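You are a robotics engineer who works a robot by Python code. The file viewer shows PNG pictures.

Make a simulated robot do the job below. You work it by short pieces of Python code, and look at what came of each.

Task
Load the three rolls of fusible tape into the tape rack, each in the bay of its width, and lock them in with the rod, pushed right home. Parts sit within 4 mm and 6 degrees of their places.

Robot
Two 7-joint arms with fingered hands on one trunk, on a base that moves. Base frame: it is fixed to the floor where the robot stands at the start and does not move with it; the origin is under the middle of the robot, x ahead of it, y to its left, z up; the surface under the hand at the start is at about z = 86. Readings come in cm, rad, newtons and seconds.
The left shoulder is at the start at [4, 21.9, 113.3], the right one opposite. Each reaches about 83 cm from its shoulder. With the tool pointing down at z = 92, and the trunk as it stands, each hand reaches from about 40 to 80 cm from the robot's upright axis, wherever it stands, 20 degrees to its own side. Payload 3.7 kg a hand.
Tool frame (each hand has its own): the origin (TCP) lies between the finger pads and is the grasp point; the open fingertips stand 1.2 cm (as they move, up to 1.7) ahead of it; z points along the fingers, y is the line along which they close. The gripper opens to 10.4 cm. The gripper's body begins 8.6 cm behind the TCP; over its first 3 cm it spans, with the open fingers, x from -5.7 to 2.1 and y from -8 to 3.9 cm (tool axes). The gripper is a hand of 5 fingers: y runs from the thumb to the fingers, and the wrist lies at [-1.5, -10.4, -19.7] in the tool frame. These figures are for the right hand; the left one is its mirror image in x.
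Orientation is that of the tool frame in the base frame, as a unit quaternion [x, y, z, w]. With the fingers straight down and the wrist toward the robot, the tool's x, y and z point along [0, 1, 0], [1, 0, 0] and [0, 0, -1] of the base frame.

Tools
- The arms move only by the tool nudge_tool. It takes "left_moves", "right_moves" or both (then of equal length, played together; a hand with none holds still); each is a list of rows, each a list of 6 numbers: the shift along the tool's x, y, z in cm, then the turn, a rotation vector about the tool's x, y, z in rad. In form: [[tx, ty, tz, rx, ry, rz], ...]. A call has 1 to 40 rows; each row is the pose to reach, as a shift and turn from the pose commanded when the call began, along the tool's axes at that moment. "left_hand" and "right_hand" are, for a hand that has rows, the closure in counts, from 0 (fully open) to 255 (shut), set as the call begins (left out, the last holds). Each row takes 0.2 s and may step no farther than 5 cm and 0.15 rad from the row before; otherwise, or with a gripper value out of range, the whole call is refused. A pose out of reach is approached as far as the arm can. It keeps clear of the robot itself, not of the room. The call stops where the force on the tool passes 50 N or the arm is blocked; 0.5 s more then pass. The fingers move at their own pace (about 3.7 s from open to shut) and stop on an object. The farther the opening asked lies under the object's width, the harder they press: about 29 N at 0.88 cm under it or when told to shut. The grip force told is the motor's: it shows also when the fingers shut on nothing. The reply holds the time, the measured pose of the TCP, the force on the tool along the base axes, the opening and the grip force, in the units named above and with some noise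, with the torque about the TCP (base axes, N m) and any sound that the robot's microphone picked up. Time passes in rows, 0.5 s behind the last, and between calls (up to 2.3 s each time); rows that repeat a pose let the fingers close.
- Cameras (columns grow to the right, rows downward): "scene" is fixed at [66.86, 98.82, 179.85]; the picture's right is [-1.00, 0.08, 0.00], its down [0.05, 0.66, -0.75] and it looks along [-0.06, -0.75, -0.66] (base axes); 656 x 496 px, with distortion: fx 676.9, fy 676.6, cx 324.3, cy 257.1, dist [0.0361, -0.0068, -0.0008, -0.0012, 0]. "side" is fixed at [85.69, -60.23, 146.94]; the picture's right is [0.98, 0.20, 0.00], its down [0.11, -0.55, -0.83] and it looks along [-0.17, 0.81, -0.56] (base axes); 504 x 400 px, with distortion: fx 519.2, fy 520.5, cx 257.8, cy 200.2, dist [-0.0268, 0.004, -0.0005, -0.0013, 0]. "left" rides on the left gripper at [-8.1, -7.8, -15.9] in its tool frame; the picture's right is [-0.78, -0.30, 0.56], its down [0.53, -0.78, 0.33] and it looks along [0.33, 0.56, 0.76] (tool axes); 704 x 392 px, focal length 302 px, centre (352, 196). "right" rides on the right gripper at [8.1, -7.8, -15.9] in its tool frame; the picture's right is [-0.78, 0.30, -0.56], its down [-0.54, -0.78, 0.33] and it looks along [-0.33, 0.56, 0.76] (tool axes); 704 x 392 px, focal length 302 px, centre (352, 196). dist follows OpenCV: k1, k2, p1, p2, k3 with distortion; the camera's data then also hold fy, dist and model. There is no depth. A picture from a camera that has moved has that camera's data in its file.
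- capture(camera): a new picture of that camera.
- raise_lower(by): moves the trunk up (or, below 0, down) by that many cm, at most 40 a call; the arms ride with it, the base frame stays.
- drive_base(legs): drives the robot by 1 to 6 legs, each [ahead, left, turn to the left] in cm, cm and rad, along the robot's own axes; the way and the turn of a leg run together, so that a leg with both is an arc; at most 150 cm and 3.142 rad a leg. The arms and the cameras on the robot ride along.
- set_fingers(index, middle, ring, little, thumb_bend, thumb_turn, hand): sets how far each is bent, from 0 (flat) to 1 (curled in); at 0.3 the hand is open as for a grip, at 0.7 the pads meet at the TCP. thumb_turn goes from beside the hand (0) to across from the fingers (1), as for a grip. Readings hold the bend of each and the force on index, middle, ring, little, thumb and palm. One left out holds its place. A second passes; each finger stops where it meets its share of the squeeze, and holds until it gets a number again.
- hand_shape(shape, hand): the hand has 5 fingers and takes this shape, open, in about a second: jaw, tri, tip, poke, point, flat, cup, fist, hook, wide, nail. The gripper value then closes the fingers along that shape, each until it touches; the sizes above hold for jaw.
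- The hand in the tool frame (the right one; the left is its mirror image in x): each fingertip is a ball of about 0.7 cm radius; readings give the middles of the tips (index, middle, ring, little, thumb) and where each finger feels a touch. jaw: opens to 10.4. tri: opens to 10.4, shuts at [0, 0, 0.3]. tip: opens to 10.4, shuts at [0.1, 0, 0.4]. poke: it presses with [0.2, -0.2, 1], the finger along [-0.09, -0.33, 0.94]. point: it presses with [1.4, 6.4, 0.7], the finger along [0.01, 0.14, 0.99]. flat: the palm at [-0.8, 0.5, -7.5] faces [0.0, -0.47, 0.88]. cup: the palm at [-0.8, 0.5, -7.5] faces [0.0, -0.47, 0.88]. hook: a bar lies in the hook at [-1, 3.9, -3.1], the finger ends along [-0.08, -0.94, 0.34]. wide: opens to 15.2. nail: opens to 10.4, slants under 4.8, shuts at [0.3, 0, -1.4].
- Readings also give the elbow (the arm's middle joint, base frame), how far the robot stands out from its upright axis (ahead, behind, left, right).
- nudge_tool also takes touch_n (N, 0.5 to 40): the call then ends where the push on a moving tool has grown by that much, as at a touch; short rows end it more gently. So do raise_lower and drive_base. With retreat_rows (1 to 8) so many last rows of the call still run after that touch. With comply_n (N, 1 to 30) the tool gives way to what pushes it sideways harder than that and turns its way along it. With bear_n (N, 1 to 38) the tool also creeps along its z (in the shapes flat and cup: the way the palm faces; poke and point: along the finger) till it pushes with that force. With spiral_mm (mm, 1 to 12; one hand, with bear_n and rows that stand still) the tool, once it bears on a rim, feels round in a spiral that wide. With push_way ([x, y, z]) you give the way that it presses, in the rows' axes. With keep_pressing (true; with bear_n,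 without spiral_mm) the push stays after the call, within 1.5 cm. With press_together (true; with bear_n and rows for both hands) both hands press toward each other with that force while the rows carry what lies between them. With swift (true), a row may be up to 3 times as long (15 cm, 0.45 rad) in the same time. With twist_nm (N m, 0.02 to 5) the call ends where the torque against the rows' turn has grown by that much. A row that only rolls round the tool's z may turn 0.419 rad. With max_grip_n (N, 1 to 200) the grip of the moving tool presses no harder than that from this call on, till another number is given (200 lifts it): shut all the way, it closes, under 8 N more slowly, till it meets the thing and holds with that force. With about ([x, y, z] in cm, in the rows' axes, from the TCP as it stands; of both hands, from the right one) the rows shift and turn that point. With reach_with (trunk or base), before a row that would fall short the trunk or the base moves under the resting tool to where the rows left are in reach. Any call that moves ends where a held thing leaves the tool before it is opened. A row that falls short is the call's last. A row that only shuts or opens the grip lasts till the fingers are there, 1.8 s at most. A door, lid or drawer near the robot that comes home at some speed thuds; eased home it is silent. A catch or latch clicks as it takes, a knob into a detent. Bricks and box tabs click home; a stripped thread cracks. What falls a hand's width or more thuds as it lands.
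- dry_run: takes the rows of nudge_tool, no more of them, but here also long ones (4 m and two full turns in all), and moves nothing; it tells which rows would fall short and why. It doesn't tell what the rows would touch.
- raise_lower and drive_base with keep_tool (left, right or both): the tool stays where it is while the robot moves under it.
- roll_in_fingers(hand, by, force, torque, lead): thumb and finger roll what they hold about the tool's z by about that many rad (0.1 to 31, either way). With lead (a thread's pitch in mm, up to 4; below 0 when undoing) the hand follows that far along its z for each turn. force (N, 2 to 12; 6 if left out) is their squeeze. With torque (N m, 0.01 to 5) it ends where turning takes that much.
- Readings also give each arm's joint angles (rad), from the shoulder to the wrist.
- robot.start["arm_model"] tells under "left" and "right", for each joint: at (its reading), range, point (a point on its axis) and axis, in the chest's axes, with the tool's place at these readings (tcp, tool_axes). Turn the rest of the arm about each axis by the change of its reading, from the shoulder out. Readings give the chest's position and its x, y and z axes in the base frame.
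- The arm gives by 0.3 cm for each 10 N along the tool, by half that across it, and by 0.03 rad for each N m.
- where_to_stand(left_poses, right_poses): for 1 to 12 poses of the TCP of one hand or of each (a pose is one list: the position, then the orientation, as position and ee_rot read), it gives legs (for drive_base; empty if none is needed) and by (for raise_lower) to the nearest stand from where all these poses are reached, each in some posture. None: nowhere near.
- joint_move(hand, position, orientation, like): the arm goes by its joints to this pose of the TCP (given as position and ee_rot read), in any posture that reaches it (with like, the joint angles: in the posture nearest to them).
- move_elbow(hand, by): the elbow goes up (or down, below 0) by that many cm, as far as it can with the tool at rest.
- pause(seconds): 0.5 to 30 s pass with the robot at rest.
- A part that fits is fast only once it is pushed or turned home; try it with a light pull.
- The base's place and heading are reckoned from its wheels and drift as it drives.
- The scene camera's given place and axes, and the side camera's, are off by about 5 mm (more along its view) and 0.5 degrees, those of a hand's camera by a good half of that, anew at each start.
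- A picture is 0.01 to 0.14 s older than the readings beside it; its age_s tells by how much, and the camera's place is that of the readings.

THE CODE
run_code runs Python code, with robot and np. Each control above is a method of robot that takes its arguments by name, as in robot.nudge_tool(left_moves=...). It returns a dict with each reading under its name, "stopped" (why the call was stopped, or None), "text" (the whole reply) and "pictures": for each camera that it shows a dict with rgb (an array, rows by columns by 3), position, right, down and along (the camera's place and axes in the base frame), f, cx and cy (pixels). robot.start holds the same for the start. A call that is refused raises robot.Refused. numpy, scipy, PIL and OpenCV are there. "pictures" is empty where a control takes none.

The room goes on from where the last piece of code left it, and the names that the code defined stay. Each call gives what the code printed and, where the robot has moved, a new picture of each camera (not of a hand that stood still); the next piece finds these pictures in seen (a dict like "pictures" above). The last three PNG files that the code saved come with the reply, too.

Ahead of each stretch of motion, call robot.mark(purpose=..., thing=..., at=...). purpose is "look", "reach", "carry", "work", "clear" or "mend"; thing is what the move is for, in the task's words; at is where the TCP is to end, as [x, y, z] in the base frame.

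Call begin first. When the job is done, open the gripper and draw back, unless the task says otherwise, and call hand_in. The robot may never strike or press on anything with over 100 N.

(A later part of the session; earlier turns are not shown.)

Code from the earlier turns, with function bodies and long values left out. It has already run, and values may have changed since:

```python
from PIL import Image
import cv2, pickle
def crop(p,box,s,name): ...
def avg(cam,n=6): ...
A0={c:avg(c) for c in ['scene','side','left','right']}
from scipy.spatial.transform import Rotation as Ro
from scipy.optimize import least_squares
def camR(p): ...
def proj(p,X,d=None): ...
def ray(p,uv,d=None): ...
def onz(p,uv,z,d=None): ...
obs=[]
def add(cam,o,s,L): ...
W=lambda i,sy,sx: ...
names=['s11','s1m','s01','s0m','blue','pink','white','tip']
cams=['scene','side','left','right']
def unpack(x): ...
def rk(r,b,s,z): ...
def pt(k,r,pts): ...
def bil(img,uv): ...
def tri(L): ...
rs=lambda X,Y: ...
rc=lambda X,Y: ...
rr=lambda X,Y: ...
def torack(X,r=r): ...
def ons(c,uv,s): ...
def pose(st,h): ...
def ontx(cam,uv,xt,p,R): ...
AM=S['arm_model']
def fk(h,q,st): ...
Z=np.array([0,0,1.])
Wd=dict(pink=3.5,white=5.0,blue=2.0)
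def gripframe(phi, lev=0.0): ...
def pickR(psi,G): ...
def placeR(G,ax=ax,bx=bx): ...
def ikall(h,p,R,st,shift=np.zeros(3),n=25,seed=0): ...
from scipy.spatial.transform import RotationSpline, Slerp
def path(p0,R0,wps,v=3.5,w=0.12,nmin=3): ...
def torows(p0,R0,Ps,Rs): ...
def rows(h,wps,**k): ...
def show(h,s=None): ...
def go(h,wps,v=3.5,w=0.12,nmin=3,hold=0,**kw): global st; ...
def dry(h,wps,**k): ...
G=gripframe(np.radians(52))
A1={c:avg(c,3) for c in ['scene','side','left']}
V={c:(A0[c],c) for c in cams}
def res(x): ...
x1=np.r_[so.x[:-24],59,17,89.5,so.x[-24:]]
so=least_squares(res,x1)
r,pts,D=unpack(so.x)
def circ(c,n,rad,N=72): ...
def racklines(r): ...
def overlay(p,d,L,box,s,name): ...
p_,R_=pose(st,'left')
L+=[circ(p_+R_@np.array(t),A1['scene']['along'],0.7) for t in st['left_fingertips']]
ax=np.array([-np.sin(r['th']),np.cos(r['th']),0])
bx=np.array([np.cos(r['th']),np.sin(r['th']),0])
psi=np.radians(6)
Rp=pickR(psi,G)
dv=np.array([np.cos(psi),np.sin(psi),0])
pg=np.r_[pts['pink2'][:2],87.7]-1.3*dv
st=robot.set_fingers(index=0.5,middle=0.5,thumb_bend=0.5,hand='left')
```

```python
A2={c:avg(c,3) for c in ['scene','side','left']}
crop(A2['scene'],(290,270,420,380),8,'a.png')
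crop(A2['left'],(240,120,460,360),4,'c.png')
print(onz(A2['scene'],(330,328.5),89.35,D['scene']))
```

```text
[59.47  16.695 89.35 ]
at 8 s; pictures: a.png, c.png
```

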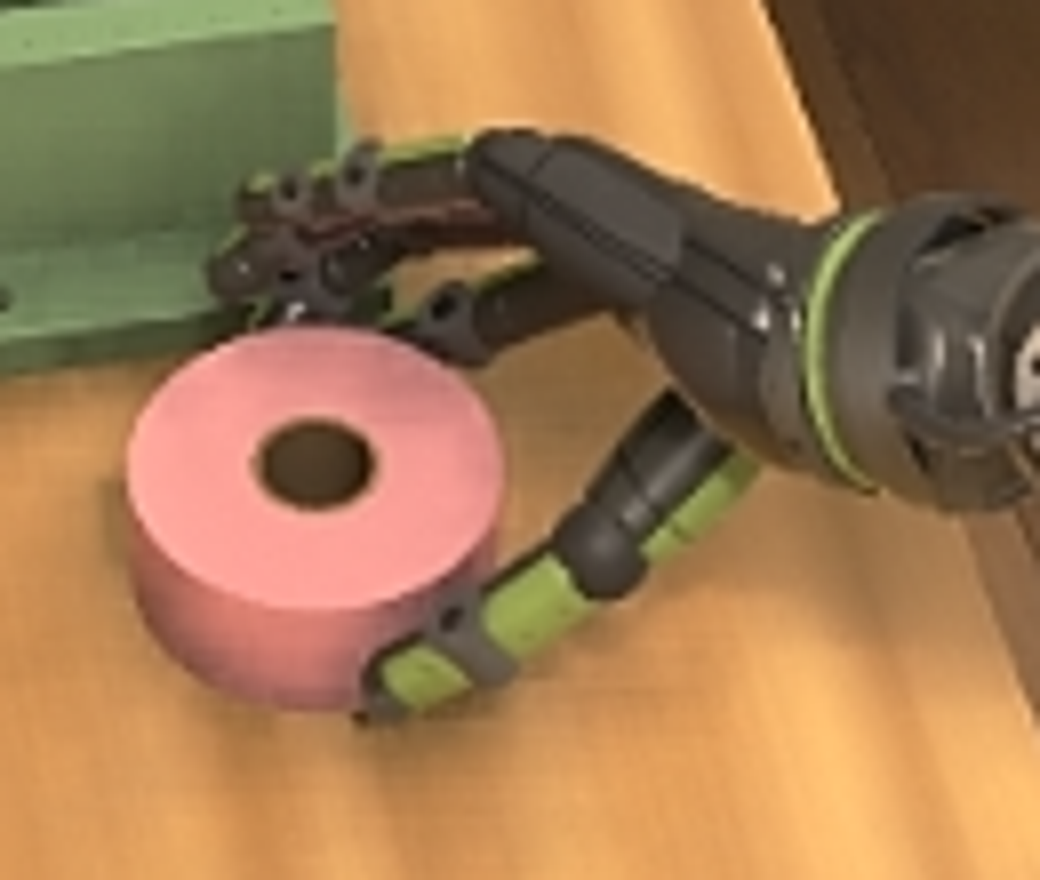

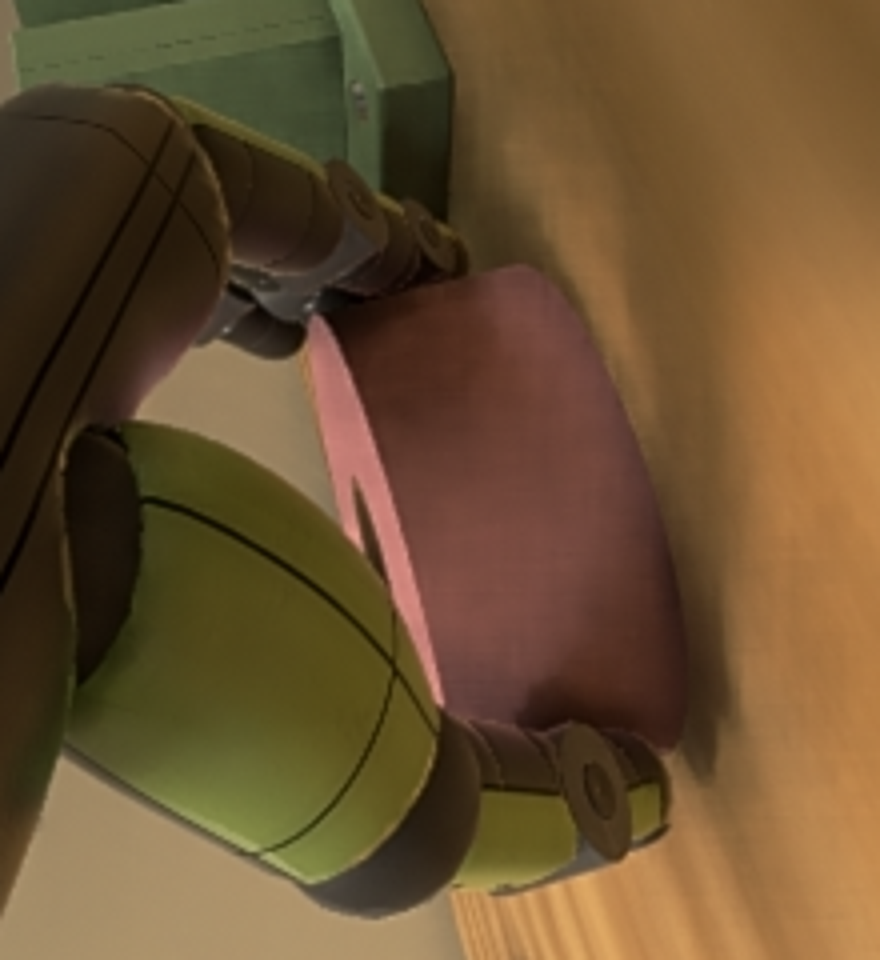

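```python
def sl(Ra,Rb,t): return Slerp([0,1],Ro.from_matrix([Ra,Rb]))(t).as_matrix()
p_,R_=pose(st,'left')
c0=onz(A2['scene'],(290+315/8,270+464/8),89.37,D['scene'])-1.75*Z
ct=R_.T@(c0-p_); nt=R_.T@(-Z); print(ct,nt,G.T@ct,G.T@nt)
def bayc(i,z): return rk(r,0,(r['s'][2*i+1]+r['s'][2*i+2])/2,z)
Rq=placeR(G,ax,bx)
pa=bayc(0,100.3)-Rq@ct
robot.mark(purpose='carry',thing='pink roll of fusible tape',at=list(bayc(0,92.1)-Rq@ct))
wp=[(p_+5*Z,R_),(p_+np.array([1,-2,13.]),sl(R_,Rq,0.3)),(pa+np.array([-1,7,1.5]),sl(R_,Rq,0.85)),(pa,Rq)]
go('left',wp,v=2.5,w=0.11)
show('left')
```

```text
[0.4   0.476 0.951] [-0.794 -0.001  0.608] [0.995 0.476 0.27 ] [-0.01  -0.001  1.   ]
rows 24 err [-0.037 -0.174 -0.065] [ 0.004  0.004 -0.001] stopped None
t 14.0 stopped None
  left_position [63.69, -7.84, 101.23]
  left_ee_rot [0.633, 0.703, -0.218, 0.239]
  left_wrist_force [-0.1, 0.1, -1.1]
  left_moment [0.0, 0.0, -0.02]
  left_gripper_width 8.4
  left_finger_force 9.8
  left_shape fingers
  left_bend [0.32, 0.37, 0.3, 0.3, 0.35, 0.98]
  left_finger forces [0.0, 9.9, 0.0, 0.1, 9.5, 0.0]
  left_fingertips [[-0.7, 5.59, 0.33], [1.37, 5.02, 0.5], [2.74, 6.02, 0.03], [4.31, 5.7, -1.84], [-0.26, -4.24, 0.44]]
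  left_touch [None, [1.27, 4.59, 0.44], None, None, [-0.11, -3.65, 0.49]]
  left_joint angles [1.258, 0.157, -0.953, 1.314, 0.777, -1.168, 1.276]
  left_elbow [34.35, 25.26, 104.95]
  left joints allow a turn about the tool's z of [1.571, -1.222]
  trunk travel left (down, up) [-37.0, 10.1]
  robot x, y, heading [-0.15, -0.02, -0.0]
  chest position [0.33, -0.13, 113.37]
at 14 s; pictures: scene, left, side
```

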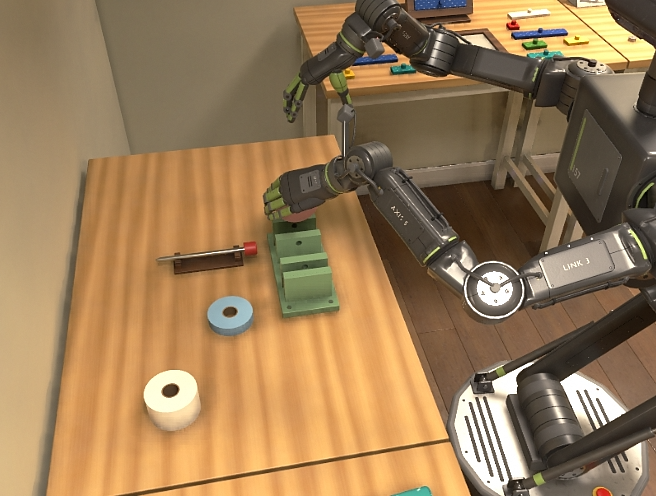

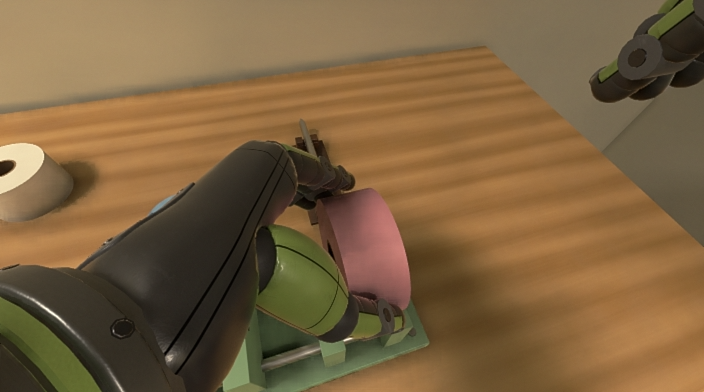

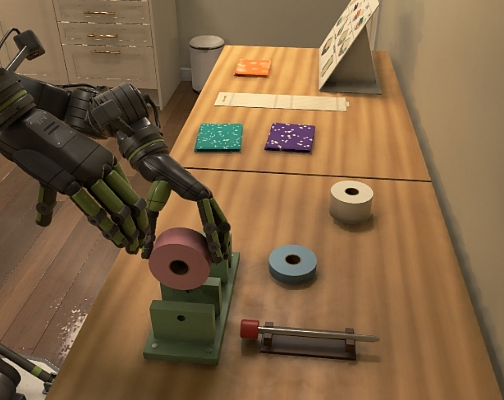

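```python
A3={c:avg(c,4) for c in cams}
p_,R_=pose(st,'left')
def rolllines(c,n,w,rad=4.25): return [circ(c+n*w/2,n,rad),circ(c-n*w/2,n,rad),circ(c+n*w/2,n,1.25),circ(c-n*w/2,n,1.25)]
L=racklines(r)+rolllines(p_+R_@ct,R_@nt,3.5)
overlay(A3['left'],D['left'],L,(210,160,450,392),4,'a.png')
overlay(A3['side'],D['side'],L,(130,210,250,370),6,'b.png')
overlay(A3['right'],D['right'],L,(40,90,290,290),5,'c.png')
```

```text
at 14 s; pictures: a.png, b.png, c.png
```

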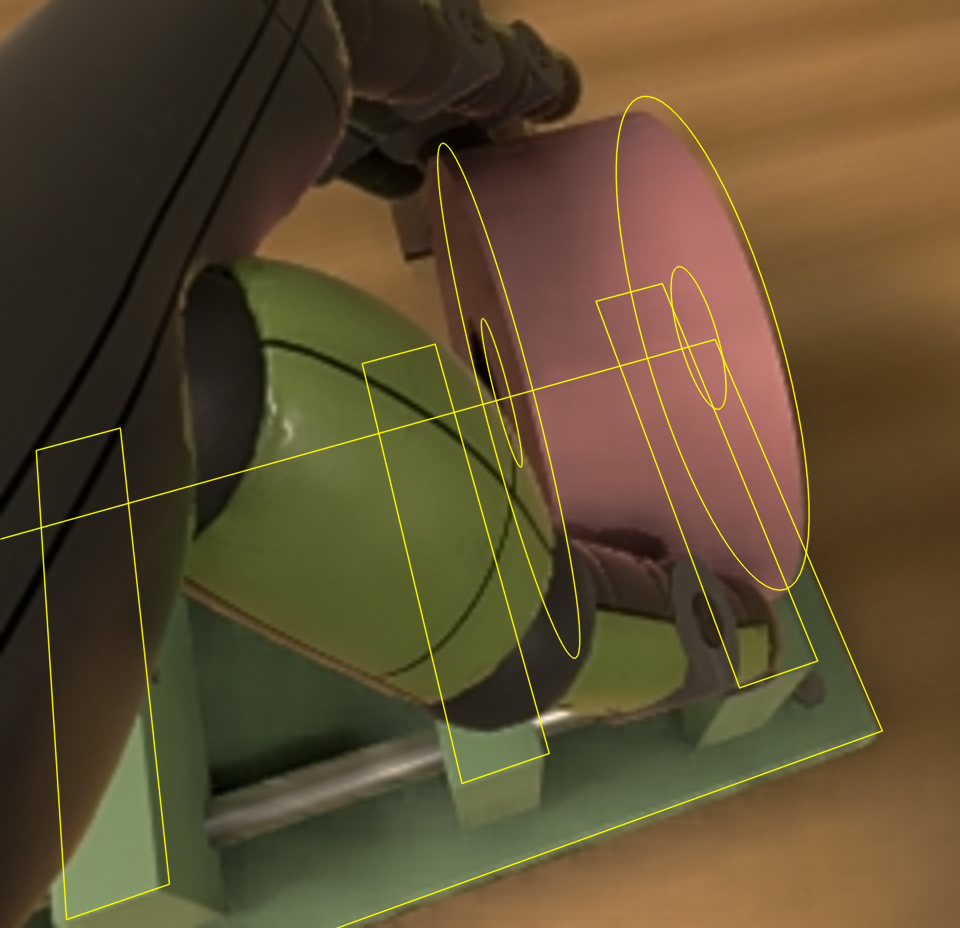

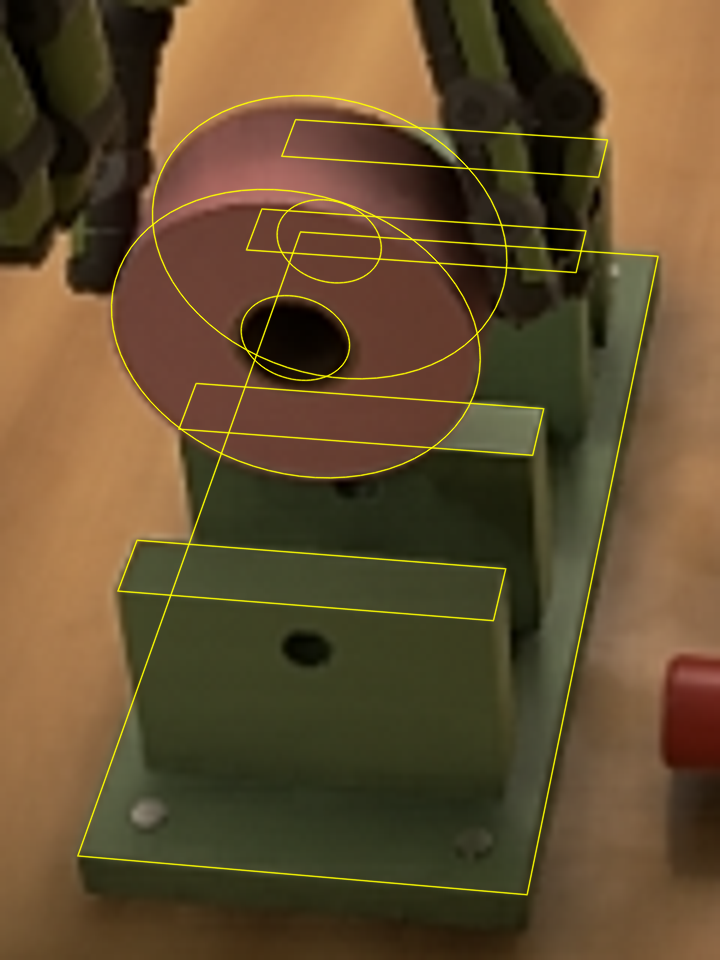

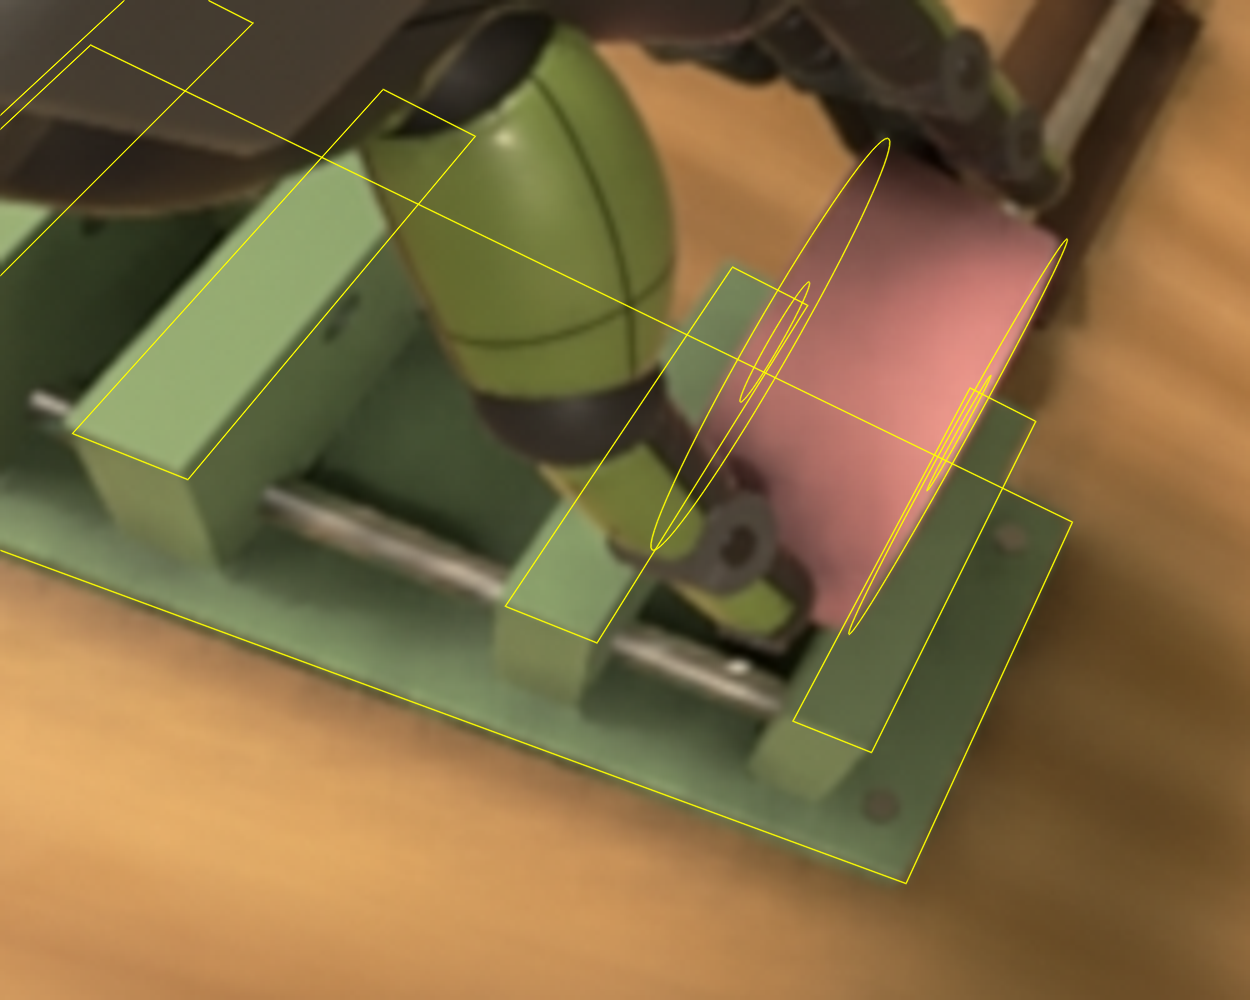

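```python
def lab(p):
    if '_lab' not in p: p['_lab']=cv2.cvtColor(p['rgb'].astype(np.float32)/255,cv2.COLOR_RGB2LAB)
    return p['_lab']
def edges(p,d,X,T,rng_=4,thr=1.6):
    uv=proj(p,X,d); t=proj(p,X+0.01*T,d)-uv; t/=np.linalg.norm(t,axis=1)[:,None]+1e-12; nn=np.c_[-t[:,1],t[:,0]]
    o=np.arange(-rng_-0.75,rng_+0.76,0.25); Lb=lab(p)
    pr=sum(bil(Lb,uv[:,None]+o[None,:,None]*nn[:,None]+k*t[:,None]) for k in(-0.7,0,0.7))/3
    g=np.linalg.norm(pr[:,6:]-pr[:,:-6],axis=2)/1.5; oo=o[3:-3]
    i=g.argmax(1); gm=g.max(1)
    wt=np.clip(g-0.6*gm[:,None],0,None)*(np.abs(oo[None]-oo[i][:,None])<1.6); off=(wt*oo).sum(1)/(wt.sum(1)+1e-9)
    H,W_=Lb.shape[:2]
    ok=(gm>thr)&(i>0)&(i<len(oo)-1)&(uv[:,0]>4)&(uv[:,0]<W_-4)&(uv[:,1]>4)&(uv[:,1]<H-4)
    q=uv+off[:,None]*nn
    return q,nn,ok,bil(Lb,q+2*nn),bil(Lb,q-2*nn)
def hue(c): return np.degrees(np.arctan2(c[...,2],c[...,1])),np.hypot(c[...,1],c[...,2])
def iscol(nm,c):
    h,ch=hue(c)
    if nm=='pink': return (h>-5)&(h<43)&(ch>11)
    if nm=='blue': return ((h<-90)|(h>150))&(ch>2.0)&(c[...,0]>14)
    if nm=='white': return (h>68)&(h<105)&(c[...,0]>35)&(ch<c[...,0]*0.55)
    if nm=='green': return (h>108)&(h<145)&(ch>10)
def rollpts(c,n,w,cam,rad=4.25,N=64):
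    u=np.cross(n,[0.3,0.5,0.81]); u/=np.linalg.norm(u); v=np.cross(n,u); a=np.arange(N)*2*np.pi/N
    e=np.outer(np.cos(a),u)+np.outer(np.sin(a),v); tg=np.cross(n,e); X=[];T=[];vis=[]
    for sg in(1,-1):
        cc=c+sg*n*w/2; P=cc+rad*e; fv=sg*n@(cam-cc)/np.linalg.norm(cam-cc)
        X.append(P);T.append(tg);vis.append((fv>0.06)|(((cam-P)*e).sum(1)>0))
        X.append(cc+1.25*e[::3]);T.append(tg[::3]);vis.append(np.full(len(e[::3]),fv>0.35))
    q=cam-c; q=q-(q@n)*n; dd=np.linalg.norm(q); q/=dd; ca=rad/dd
    for sg in(1,-1):
        e1=ca*q+sg*np.sqrt(1-ca*ca)*np.cross(n,q); X.append(c+rad*e1+np.outer(np.linspace(-.4,.4,8)*w,n));T.append(np.tile(n,(8,1)));vis.append(np.ones(8,bool))
    return np.vstack(X),np.vstack(T),np.concatenate(vis)
def fitroll(nm,c,n,views,rngs=(5,4,3,2.5,2),prior=(0.5,0.1)):
    w=Wd[nm]; x=np.zeros(6); f=lambda x:(c+x[:3],Ro.from_rotvec(x[3:]).apply(n))
    for rg in rngs:
        M=[]
        for p,d in views:
            X,T,vis=rollpts(*f(x),w,p['position']); q,nn,ok,a,b=edges(p,d,X,T,rg)
            ok&=vis&(iscol(nm,a)|iscol(nm,b)); M.append((q,nn,ok))
        def rs(x):
            e=[(((proj(p,rollpts(*f(x),w,p['position'])[0],d)-q)*nn).sum(1))[ok]/0.4 for (p,d),(q,nn,ok) in zip(views,M)]
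            return np.r_[np.concatenate(e),x[:3]/prior[0],x[3:]/prior[1]]
        s=least_squares(rs,x,loss='cauchy'); x=s.x
    print('n',[m[2].sum() for m in M],'med',np.median(np.abs(s.fun))*0.4,'sd',np.sqrt(np.diag(np.linalg.pinv(s.jac.T@s.jac))))
    return f(x)
def rackpts(r,cam):
    X=[];T=[]
    def seg(a,b):
        n=max(2,int(np.linalg.norm(b-a)/0.35)); t=(np.arange(n)+0.5)/n; X.append(a+np.outer(t,b-a)); T.append(np.tile((b-a)/np.linalg.norm(b-a),(n,1)))
    for l in racklines(r):
        for a,b in zip(l[:-1],l[1:]): seg(a,b)
    for s in r['s']:
        for b in(-1,1): seg(rk(r,b*r['hw'],s,r['zb'][1]),rk(r,b*r['hw'],s,r['zt']))
    X=np.vstack(X);T=np.vstack(T)
    Q=np.array([torack(x,r) for x in X]); dq=torack(cam,r)-Q; vis=np.ones(len(X),bool)
    for i in range(4):
        lo=np.array([-r['hw'],r['s'][2*i],80])+0.02; hi=np.array([r['hw'],r['s'][2*i+1],r['zt']])-0.02
        t1=(lo-Q)/dq;t2=(hi-Q)/dq; tn=np.minimum(t1,t2).max(1); tf=np.maximum(t1,t2).min(1); vis&=~((tn<tf)&(tf>0))
    return X[vis],T[vis]
def fitcam(p,d0,rngs=(5,4,3,2),pr=(0.25,0.003),dinit=None):
    X,T=rackpts(r,p['position']); d=d0.copy() if dinit is None else dinit.copy()
    for rg in rngs:
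        q,nn,ok,a,b=edges(p,d,X,T,rg); ok&=iscol('green',a)|iscol('green',b)
        s=least_squares(lambda d:np.r_[((proj(p,X,d)-q)*nn).sum(1)[ok]/0.6,(d-d0)[:3]/pr[0],(d-d0)[3:]/pr[1]],d,loss='cauchy'); d=s.x
    print('cam n',ok.sum(),'med',np.median(np.abs(s.fun))*0.6,'shift',camR(p).T@(d-d0)[:3],'rot',(d-d0)[3:]); return d
def rep(c,n,i):
    q=torack(c,r); print('b %.2f ds %.2f z %.2f  yaw %.3f pitch %.3f'%(q[0],q[1]-(r['s'][2*i+1]+r['s'][2*i+2])/2,q[2],n@bx,n[2]))
d3={c:fitcam(A3[c],D[c]) for c in ['left','right','side']}
c,n=fitroll('pink',p_+R_@ct,R_@nt,[(A3[k],d3[k]) for k in d3]); rep(c,n,0)
for k in d3: rep(*fitroll('pink',c,n,[(A3[k],d3[k])]),0)
L=racklines(r)+rolllines(c,n,3.5)
overlay(A3['left'],d3['left'],L,(210,160,450,392),4,'a.png')
overlay(A3['side'],d3['side'],L,(130,210,250,370),6,'b.png')
overlay(A3['right'],d3['right'],L,(40,90,290,290),5,'c.png')
```

```text
cam n 171 med 0.37726970688623157 shift [ 0.003 -0.409 -0.084] rot [-0.002  0.01  -0.001]
cam n 331 med 0.2741952838609889 shift [-0.039 -0.405 -0.272] rot [-0.008  0.006  0.001]
cam n 265 med 0.2333423333949527 shift [-0.092  0.261 -0.183] rot [0.001 0.    0.002]
n [np.int64(42), np.int64(48), np.int64(55)] med 0.20777895774982558 sd [0.014 0.015 0.014 0.012 0.1   0.003]
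b -0.12 ds -0.15 z 100.02  yaw 0.020 pitch -0.037
n [np.int64(43)] med 0.07535503560058854 sd [0.049 0.056 0.076 0.017 0.099 0.006]
b -0.21 ds -0.09 z 100.15  yaw 0.020 pitch -0.047
n [np.int64(47)] med 0.10284524311110635 sd [0.07  0.024 0.082 0.014 0.099 0.005]
b -0.27 ds -0.12 z 100.15  yaw 0.019 pitch -0.041
n [np.int64(55)] med 0.07345765210963053 sd [0.122 0.24  0.208 0.013 0.099 0.01 ]
b -0.21 ds 0.24 z 99.68  yaw 0.008 pitch -0.031
at 14 s; pictures: a.png, b.png, c.png
```

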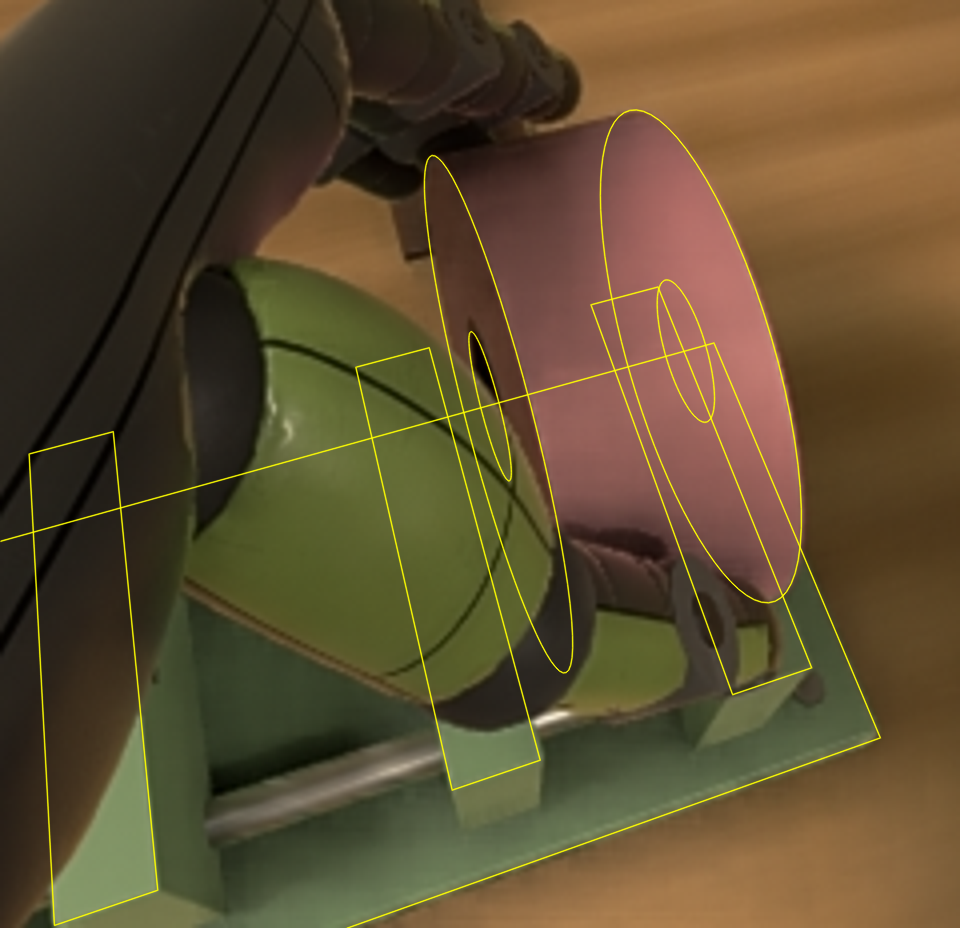

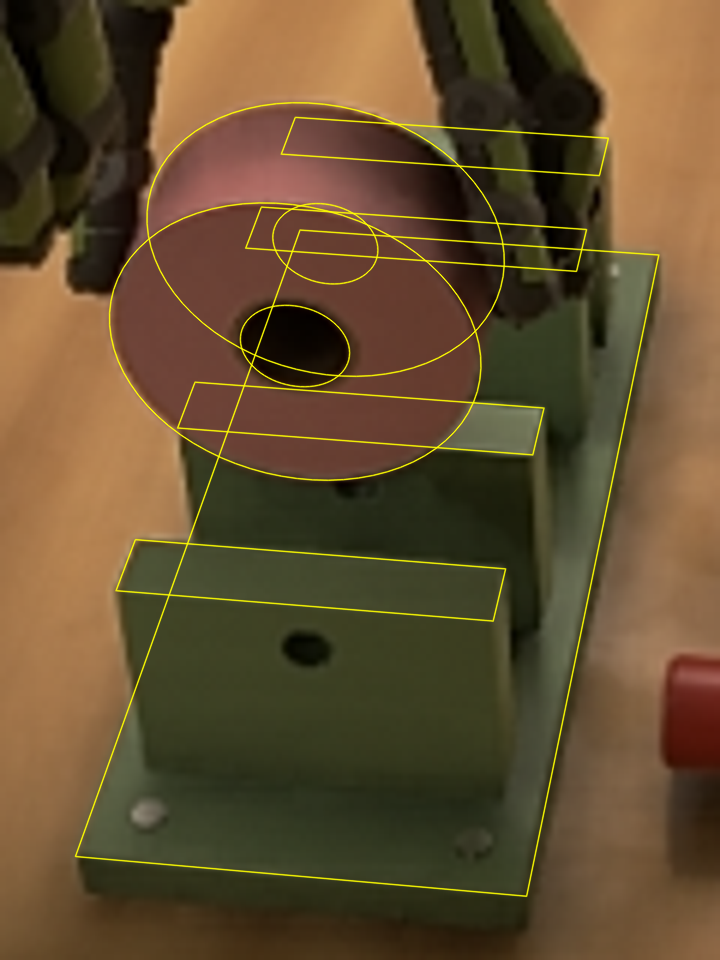

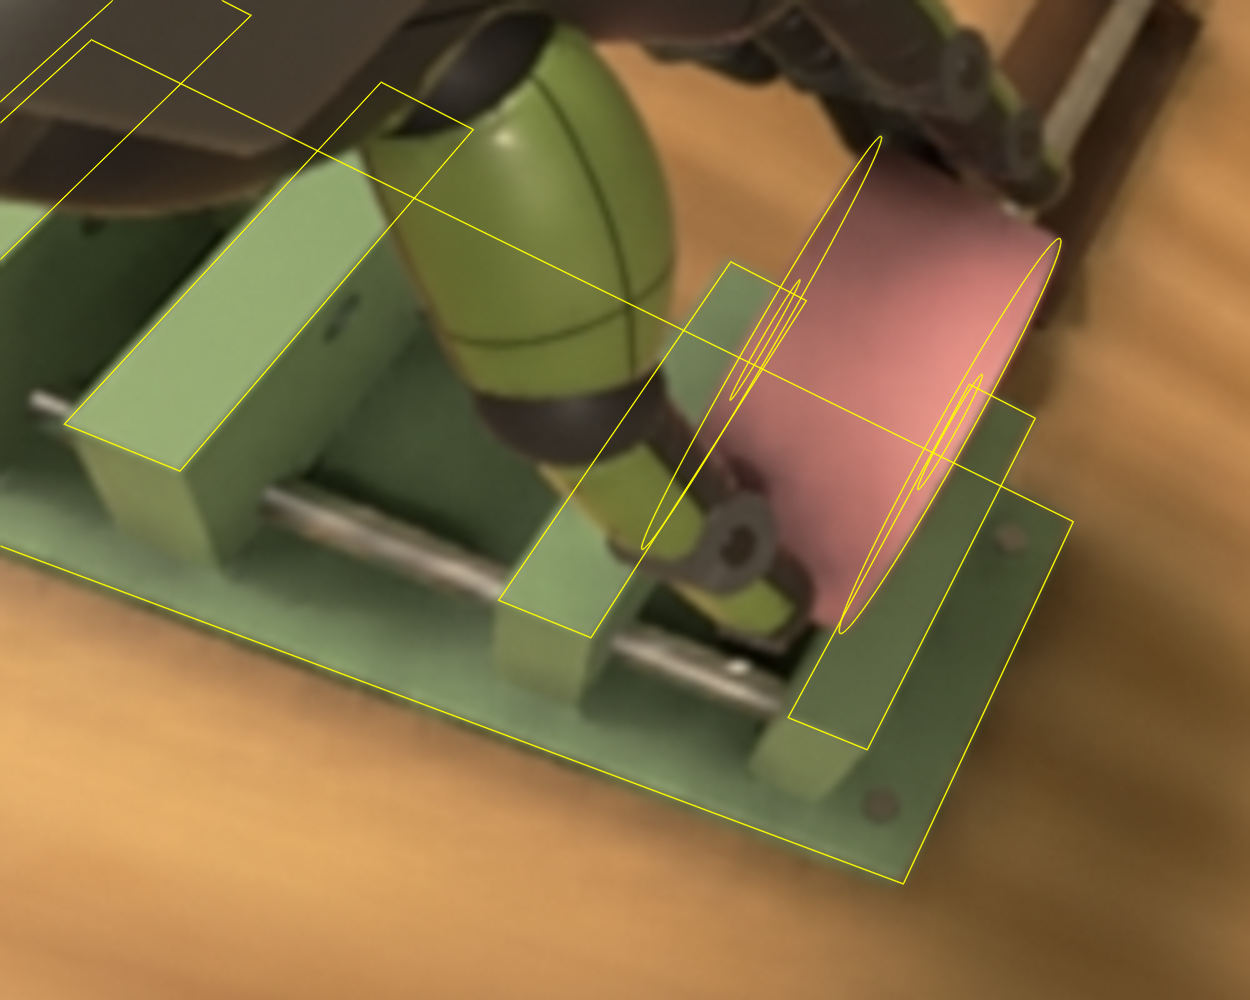

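```python
def align(a,b):
    v=np.cross(a,b); s=np.linalg.norm(v); return Ro.from_rotvec(v/max(s,1e-12)*np.arctan2(s,a@b)).as_matrix()
def tgt(c,n,i,z,h='left'):
    p_,R_=pose(st,h); Q=align(n,-ax); return bayc(i,z)+Q@(p_-c),Q@R_
c=c+np.array([-0.06,0.02,0.08])
ct=R_.T@(c-p_); nt=R_.T@n
go('left',[tgt(c,n,0,98.5),tgt(c,n,0,91.7)],v=0.5,w=0.03,touch_n=3)
show('left'); p_,R_=pose(st,'left'); rep(p_+R_@ct,R_@nt,0)
```

```text
rows 19 err [-0.119 -0.011  0.276] [ 0.001  0.004 -0.002] stopped stopped in row 19 (left hand): the force on the tool changed by as much as was asked; the commanded pose now lies on the row's line, as far along as the tool got
t 18.4 stopped stopped in row 19 (left hand): the force on the tool changed by as much as was asked; the commanded pose now lies on the row's line, as far along as the tool got
  left_position [63.73, -7.66, 93.1]
  left_ee_rot [0.636, 0.692, -0.233, 0.248]
  left_wrist_force [-0.6, -0.1, 0.7]
  left_moment [0.02, 0.0, 0.02]
  left_gripper_width 8.41
  left_finger_force 9.5
  left_shape fingers
  left_bend [0.32, 0.37, 0.3, 0.3, 0.35, 0.98]
  left_finger forces [0.0, 9.1, 0.0, 0.0, 10.3, 0.0]
  left_fingertips [[-0.7, 5.59, 0.33], [1.17, 4.97, 0.5], [2.74, 6.02, 0.03], [4.31, 5.7, -1.84], [-0.26, -4.24, 0.44]]
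  left_touch [None, [1.23, 4.59, 0.51], None, None, [-0.13, -3.73, 0.53]]
  left_joint angles [1.093, 0.178, -0.965, 1.295, 0.717, -0.991, 1.232]
  left_elbow [32.67, 25.65, 99.76]
  left joints allow a turn about the tool's z of [0.698, -1.222]
  trunk travel left (down, up) [-37.1, 10.0]
  robot x, y, heading [-0.15, -0.02, -0.0]
  chest position [0.21, -0.08, 113.38]
  stopped in row 19 (left hand) the force on the tool changed by as much as was asked; the commanded pose now lies on the row's line, as far along as the tool got
b -0.12 ds 0.00 z 91.97  yaw -0.002 pitch -0.001
at 18 s; pictures: scene, left, side
```

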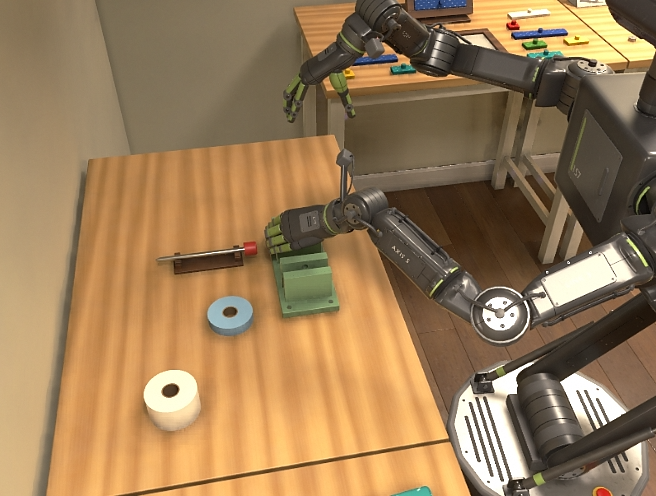

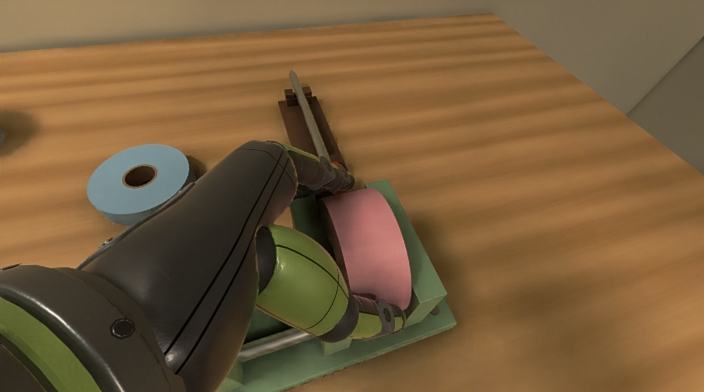

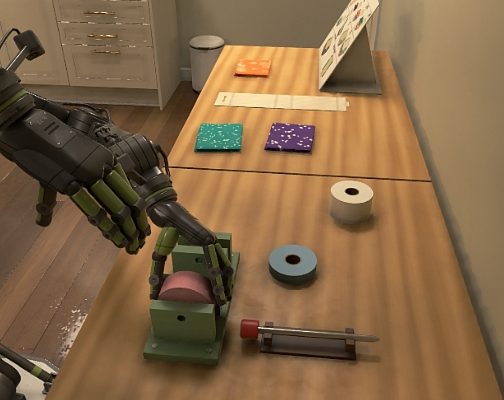

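```python
rs=lambda X,Y:ray(A0['side'],(230+X/8,305+Y/8),D['side'])
tip=tri([rs(1199,272),rc(58,297),rr(713,120)])[0]; kb=tri([rs(88,188),rc(1066,177),rr(272,924)])[0]; kf=tri([rs(226,198),rc(942,190)])[0]
ru=(tip-kb); ru[2]=0; ru/=np.linalg.norm(ru); kc=(kb+kf)/2; print(kc,torack(kc,r),ru)
def rodR(u,phi,roll=0):
    return np.c_[u,np.cross(-Z,u),-Z]@Ro.from_rotvec([roll,0,0]).as_matrix()@Ro.from_rotvec([0,phi,0]).as_matrix().T.T
print(rodR(ru,0.4))
def track(h,wps,sh,q=None):
    rg=np.array(AM[h]['range']); mid=rg.mean(1); hf=(rg[:,1]-rg[:,0])/2
    q=np.array(st[h+'_joint angles']) if q is None else q; p0,R0,_=fk(h,q,st); p0=p0+sh; out=[]
    for wp in wps:
        worst=0
        for p,R in zip(*path(p0,R0,[wp],v=6,w=0.25)):
            q0=q.copy()
            def f(q):
                a,B,_=fk(h,q,st); return np.r_[a+sh-p,30*Ro.from_matrix(B@R.T).as_rotvec(),0.1*((q-mid)/hf)**4,0.15*(q-q0)]
            s=least_squares(f,np.clip(q0,rg[:,0]+1e-3,rg[:,1]-1e-3),bounds=(rg[:,0],rg[:,1]),max_nfev=15); q=s.x; worst=max(worst,np.abs(s.fun[:6]).max())
        p0,R0=wp; print('   ',round(worst,2),q,fk(h,q,st)[2][3]+sh)
for sh in [(12,0,0),(14,6,0)]:
    for ph in [0,20,30]:
        ph_=np.radians(ph); print(sh,ph)
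        track('right',[(kc,rodR(ru,ph_)),(rk(r,0,-21,92.1),rodR(ax,ph_)),(rk(r,0,-1.3,92.1),rodR(ax,ph_))],np.array(sh,float))
```

```text
[73.794 -8.012 88.197] [ 9.5    2.529 88.197] [0.995 0.105 0.   ]
[[ 0.916  0.105  0.387]
 [ 0.096 -0.995  0.041]
 [ 0.389  0.    -0.921]]
(12, 0, 0) 0
    0.0 [ 1.52  -0.229 -1.807  0.392 -1.947  1.759 -1.077] [ 46.331 -12.953 111.382]
    0.0 [ 1.753  1.115 -1.86   1.73  -1.89   0.887 -2.488] [ 31.472 -49.702 115.65 ]
    0.0 [ 1.676  0.71  -1.757  1.884 -2.14   1.161 -1.911] [ 41.19  -41.24  115.677]
(12, 0, 0) 20
    0.0 [ 1.551  0.05  -1.806  1.069 -2.108  1.709 -0.521] [ 47.71  -21.693 112.297]
    0.0 [ 1.6    1.19  -1.713  1.58  -1.424  0.743 -2.806] [ 29.584 -50.768 113.478]
    0.0 [ 1.551  0.884 -1.652  1.874 -2.014  0.857 -1.969] [ 37.596 -45.322 112.774]
(12, 0, 0) 30
    0.0 [ 1.545  0.106 -1.839  1.239 -2.226  1.686 -0.312] [ 47.669 -23.499 112.037]
    0.02 [ 1.473  1.204 -1.598  1.49  -1.163  0.733 -2.995] [ 29.134 -50.944 112.018]
    0.0 [ 1.448  0.949 -1.572  1.849 -1.905  0.712 -2.048] [ 35.9   -46.672 110.893]
(14, 6, 0) 0
    0.0 [ 1.6    0.087 -1.871  0.908 -1.856  1.777 -0.879] [ 49.719 -16.89  113.737]
    0.01 [ 1.787  1.256 -1.89   1.713 -1.791  0.851 -2.687] [ 29.438 -45.635 115.247]
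    0.0 [ 1.679  0.912 -1.758  1.991 -2.135  1.122 -2.005] [ 38.834 -39.945 115.26 ]
(14, 6, 0) 20
    0.0 [ 1.574  0.264 -1.818  1.337 -2.123  1.722 -0.464] [ 49.082 -22.443 113.003]
    0.02 [ 1.219  1.287 -1.226  1.522 -1.406  0.891 -3.002] [ 28.232 -45.972 110.309]
    0.0 [ 1.268  1.06  -1.302  1.939 -1.97   0.948 -2.194] [ 34.526 -42.774 108.75 ]
(14, 6, 0) 30
    0.0 [ 1.559  0.311 -1.844  1.48  -2.261  1.703 -0.275] [ 48.727 -23.932 112.475]
    0.84 [ 0.63   1.081 -0.35   1.463 -1.567  1.176 -3.002] [ 28.626 -43.702 101.92 ]
    0.26 [ 0.727  0.93  -0.619  1.894 -1.944  1.097 -2.404] [ 32.406 -40.761  99.59 ]
at 18 s; pictures: none, as the robot has not moved
```

```python
p_,R_=pose(st,'left')
robot.mark(purpose='clear',thing='pink roll of fusible tape',at=list(p_+8*Z))
st=robot.set_fingers(index=0.28,middle=0.28,ring=0.25,little=0.05,thumb_bend=0.27,hand='left')
show('left')
```

```text
t 19.7 stopped None
  left_position [63.64, -7.55, 93.17]
  left_ee_rot [0.636, 0.692, -0.233, 0.248]
  left_wrist_force [0.0, 0.7, -0.3]
  left_mean force [-0.13, 0.04, 0.24]
  left_moment [0.01, -0.01, -0.02]
  left_gripper_width 10.83
  left_finger_force 0.0
  left_shape fingers
  left_bend [0.28, 0.28, 0.25, 0.18, 0.27, 1.0]
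  left_finger forces [0.1, 0.0, 0.0, 0.0, 0.1, 0.1]
  left_fingertips [[-0.6, 6.2, 0.16], [1.17, 6.26, 0.48], [2.83, 6.52, -0.22], [4.88, 6.54, -2.39], [0.43, -6.08, 0.14]]
  left_joint angles [1.093, 0.18, -0.963, 1.293, 0.719, -0.99, 1.229]
  left_elbow [32.32, 26.29, 100.1]
  trunk travel left (down, up) [-37.1, 10.0]
  robot x, y, heading [-0.15, -0.02, -0.0]
  chest position [0.26, -0.08, 113.38]
at 20 s; pictures: scene, left, side
```

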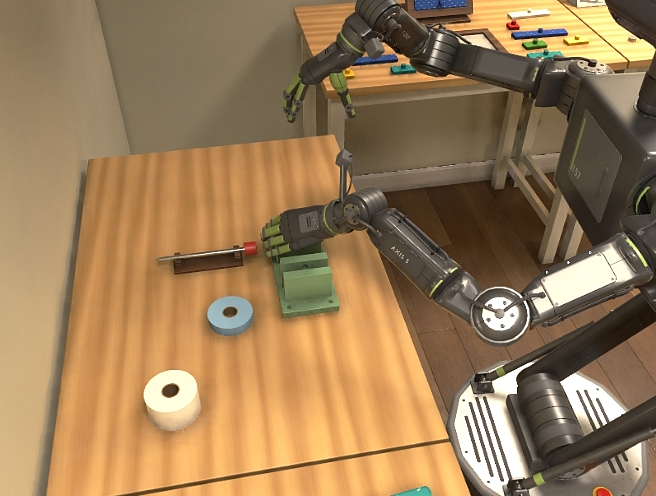

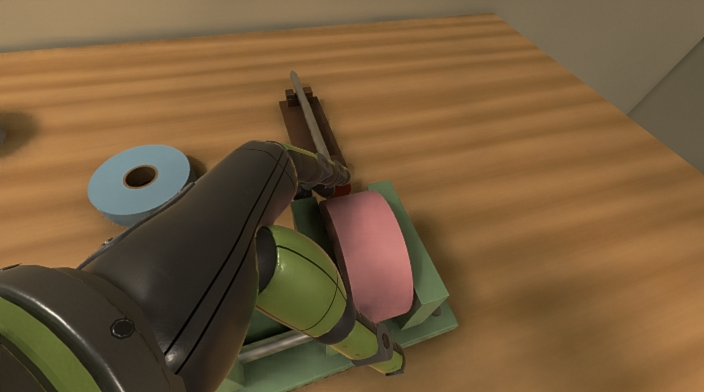

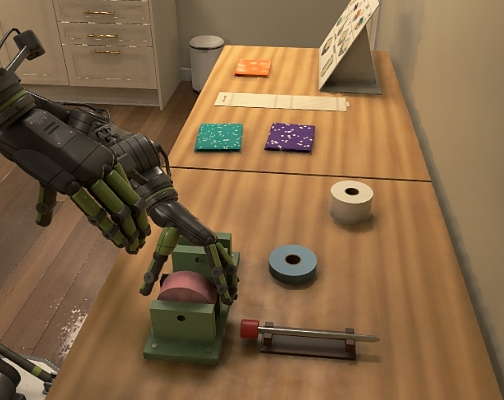

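```python
p_,R_=pose(st,'left')
G=gripframe(np.radians(54)); psi=np.radians(24); Rp=pickR(psi,G); dv=np.array([np.cos(psi),np.sin(psi),0]); yv=np.cross(-Z,dv)
pg=np.r_[pts['white'][:2],88.4]-0.95*dv-0.2*yv; pre=pg-5*dv+5*Z
DX=np.array([13.,0,0])
robot.mark(purpose='reach',thing='white roll of fusible tape',at=list(pg))
go('left',[(p_+6*Z+1.0*ax,R_),(p_+10*Z+10*ax+np.array([2,0,0]),sl(R_,Rp,0.2)),(np.array([67,21,99.]),sl(R_,Rp,0.8)),(pre-DX,Rp)],v=3.0,w=0.12)
st=robot.drive_base(legs=[[13,0,0]])
show('left')
```

```text
rows 21 err [ 0.365 -0.171 -0.06 ] [-0.008 -0.006 -0.003] stopped None
t 26.3 stopped None
  left_position [81.95, 26.53, 93.19]
  left_ee_rot [0.872, 0.186, 0.444, -0.09]
  left_wrist_force [0.5, 0.5, 0.6]
  left_moment [-0.02, -0.01, 0.06]
  left_gripper_width 10.81
  left_finger_force 0.0
  left_shape fingers
  left_bend [0.28, 0.28, 0.25, 0.09, 0.23, 1.0]
  left_finger forces [0.0, 0.1, 0.1, 0.1, 0.0, 0.0]
  left_fingertips [[-0.6, 6.2, 0.16], [1.17, 6.26, 0.48], [2.83, 6.52, -0.22], [5.1, 6.98, -2.94], [0.43, -6.08, 0.14]]
  left_joint angles [1.182, 0.881, -1.215, 1.531, 0.881, -0.576, -0.651]
  left_elbow [37.55, 45.12, 105.91]
  trunk travel left (down, up) [-37.0, 10.1]
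  robot x, y, heading [13.57, 0.04, -0.007]
  chest position [14.33, -0.01, 113.28]
at 26 s; pictures: scene, right, left, side
```

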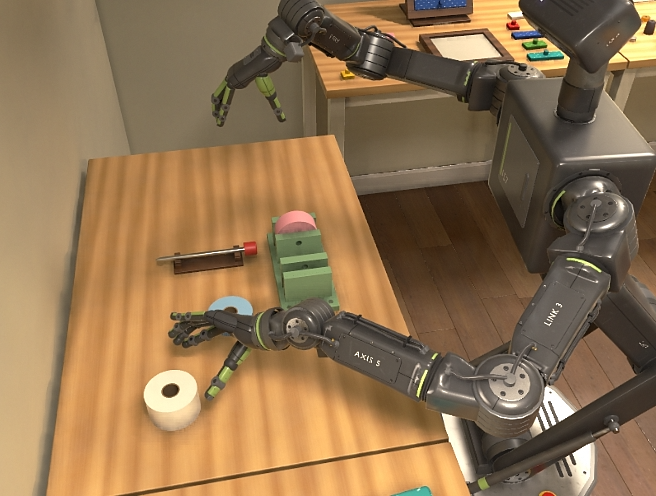

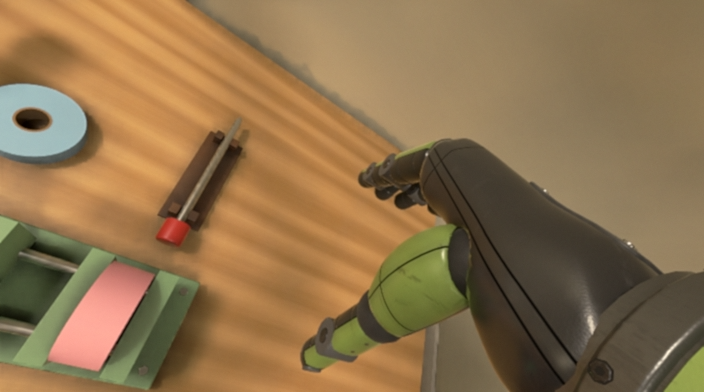

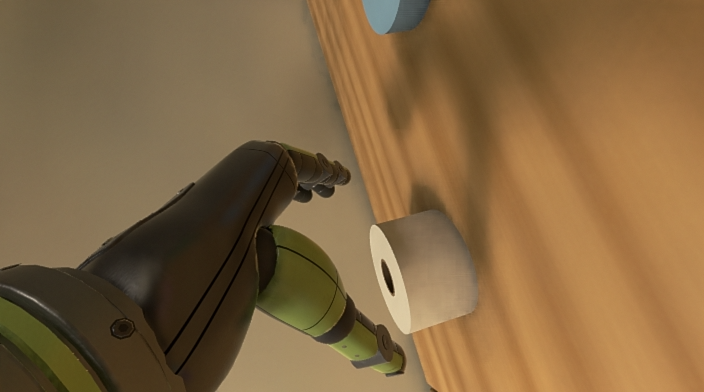

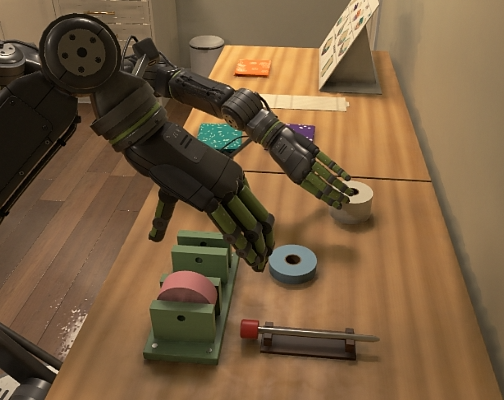

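```python
A4={c:avg(c,4) for c in cams}
s4=robot.capture(camera='left'); print({k:s4[k] for k in s4 if k in('left_position','left_ee_rot','t')})
p_,R_=pose(st,'left')
dR=fitcam(A4['right'],D['right'],rngs=(7,5,4,3,2),pr=(0.6,0.002))
cw=pts['white']-2.5*Z
X=onz(A4['left'],(388,277.5),90.85,D['left']); print(X)
c,n=fitroll('white',cw,-Z,[(A4['left'],D['left'])],rngs=(8,6,4,3,2),prior=(0.7,0.01)); print(c,n,c-cw)
L=rolllines(c,n,5)
overlay(A4['left'],D['left'],L,(290,140,520,392),4,'a.png')
L=rolllines(cw,Z,5)+[circ(p_+R_@np.array(t),A1['scene']['along'],0.7) for t in st['left_fingertips']]
overlay(A4['scene'],D['scene'],L,(130,290,290,440),6,'b.png')
cp,np_=fitroll('pink',bayc(0,92),-ax,[(A4['right'],dR),(A4['side'],D['side']),(A4['scene'],D['scene'])]); rep(cp,np_,0)
overlay(A4['right'],dR,racklines(r)+rolllines(cp,np_,3.5)+[np.array([kb,tip])],(0,100,270,392),4,'c.png')
```

```text
{}
cam n 258 med 0.3024461637937461 shift [-0.084 -0.648 -0.288] rot [-0.009  0.017 -0.007]
[86.926 29.203 90.85 ]
n [np.int64(96)] med 0.11470707264097671 sd [0.04  0.011 0.01  0.002 0.002 0.01 ]
[86.592 29.149 88.457] [ 0.003  0.    -1.   ] [ 0.1   -0.009  0.115]
n [np.int64(69), np.int64(52), np.int64(63)] med 0.27025802778452634 sd [0.01  0.02  0.019 0.012 0.1   0.003]
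b 0.01 ds 0.04 z 91.87  yaw -0.011 pitch -0.005
at 26 s; pictures: a.png, b.png, c.png
```

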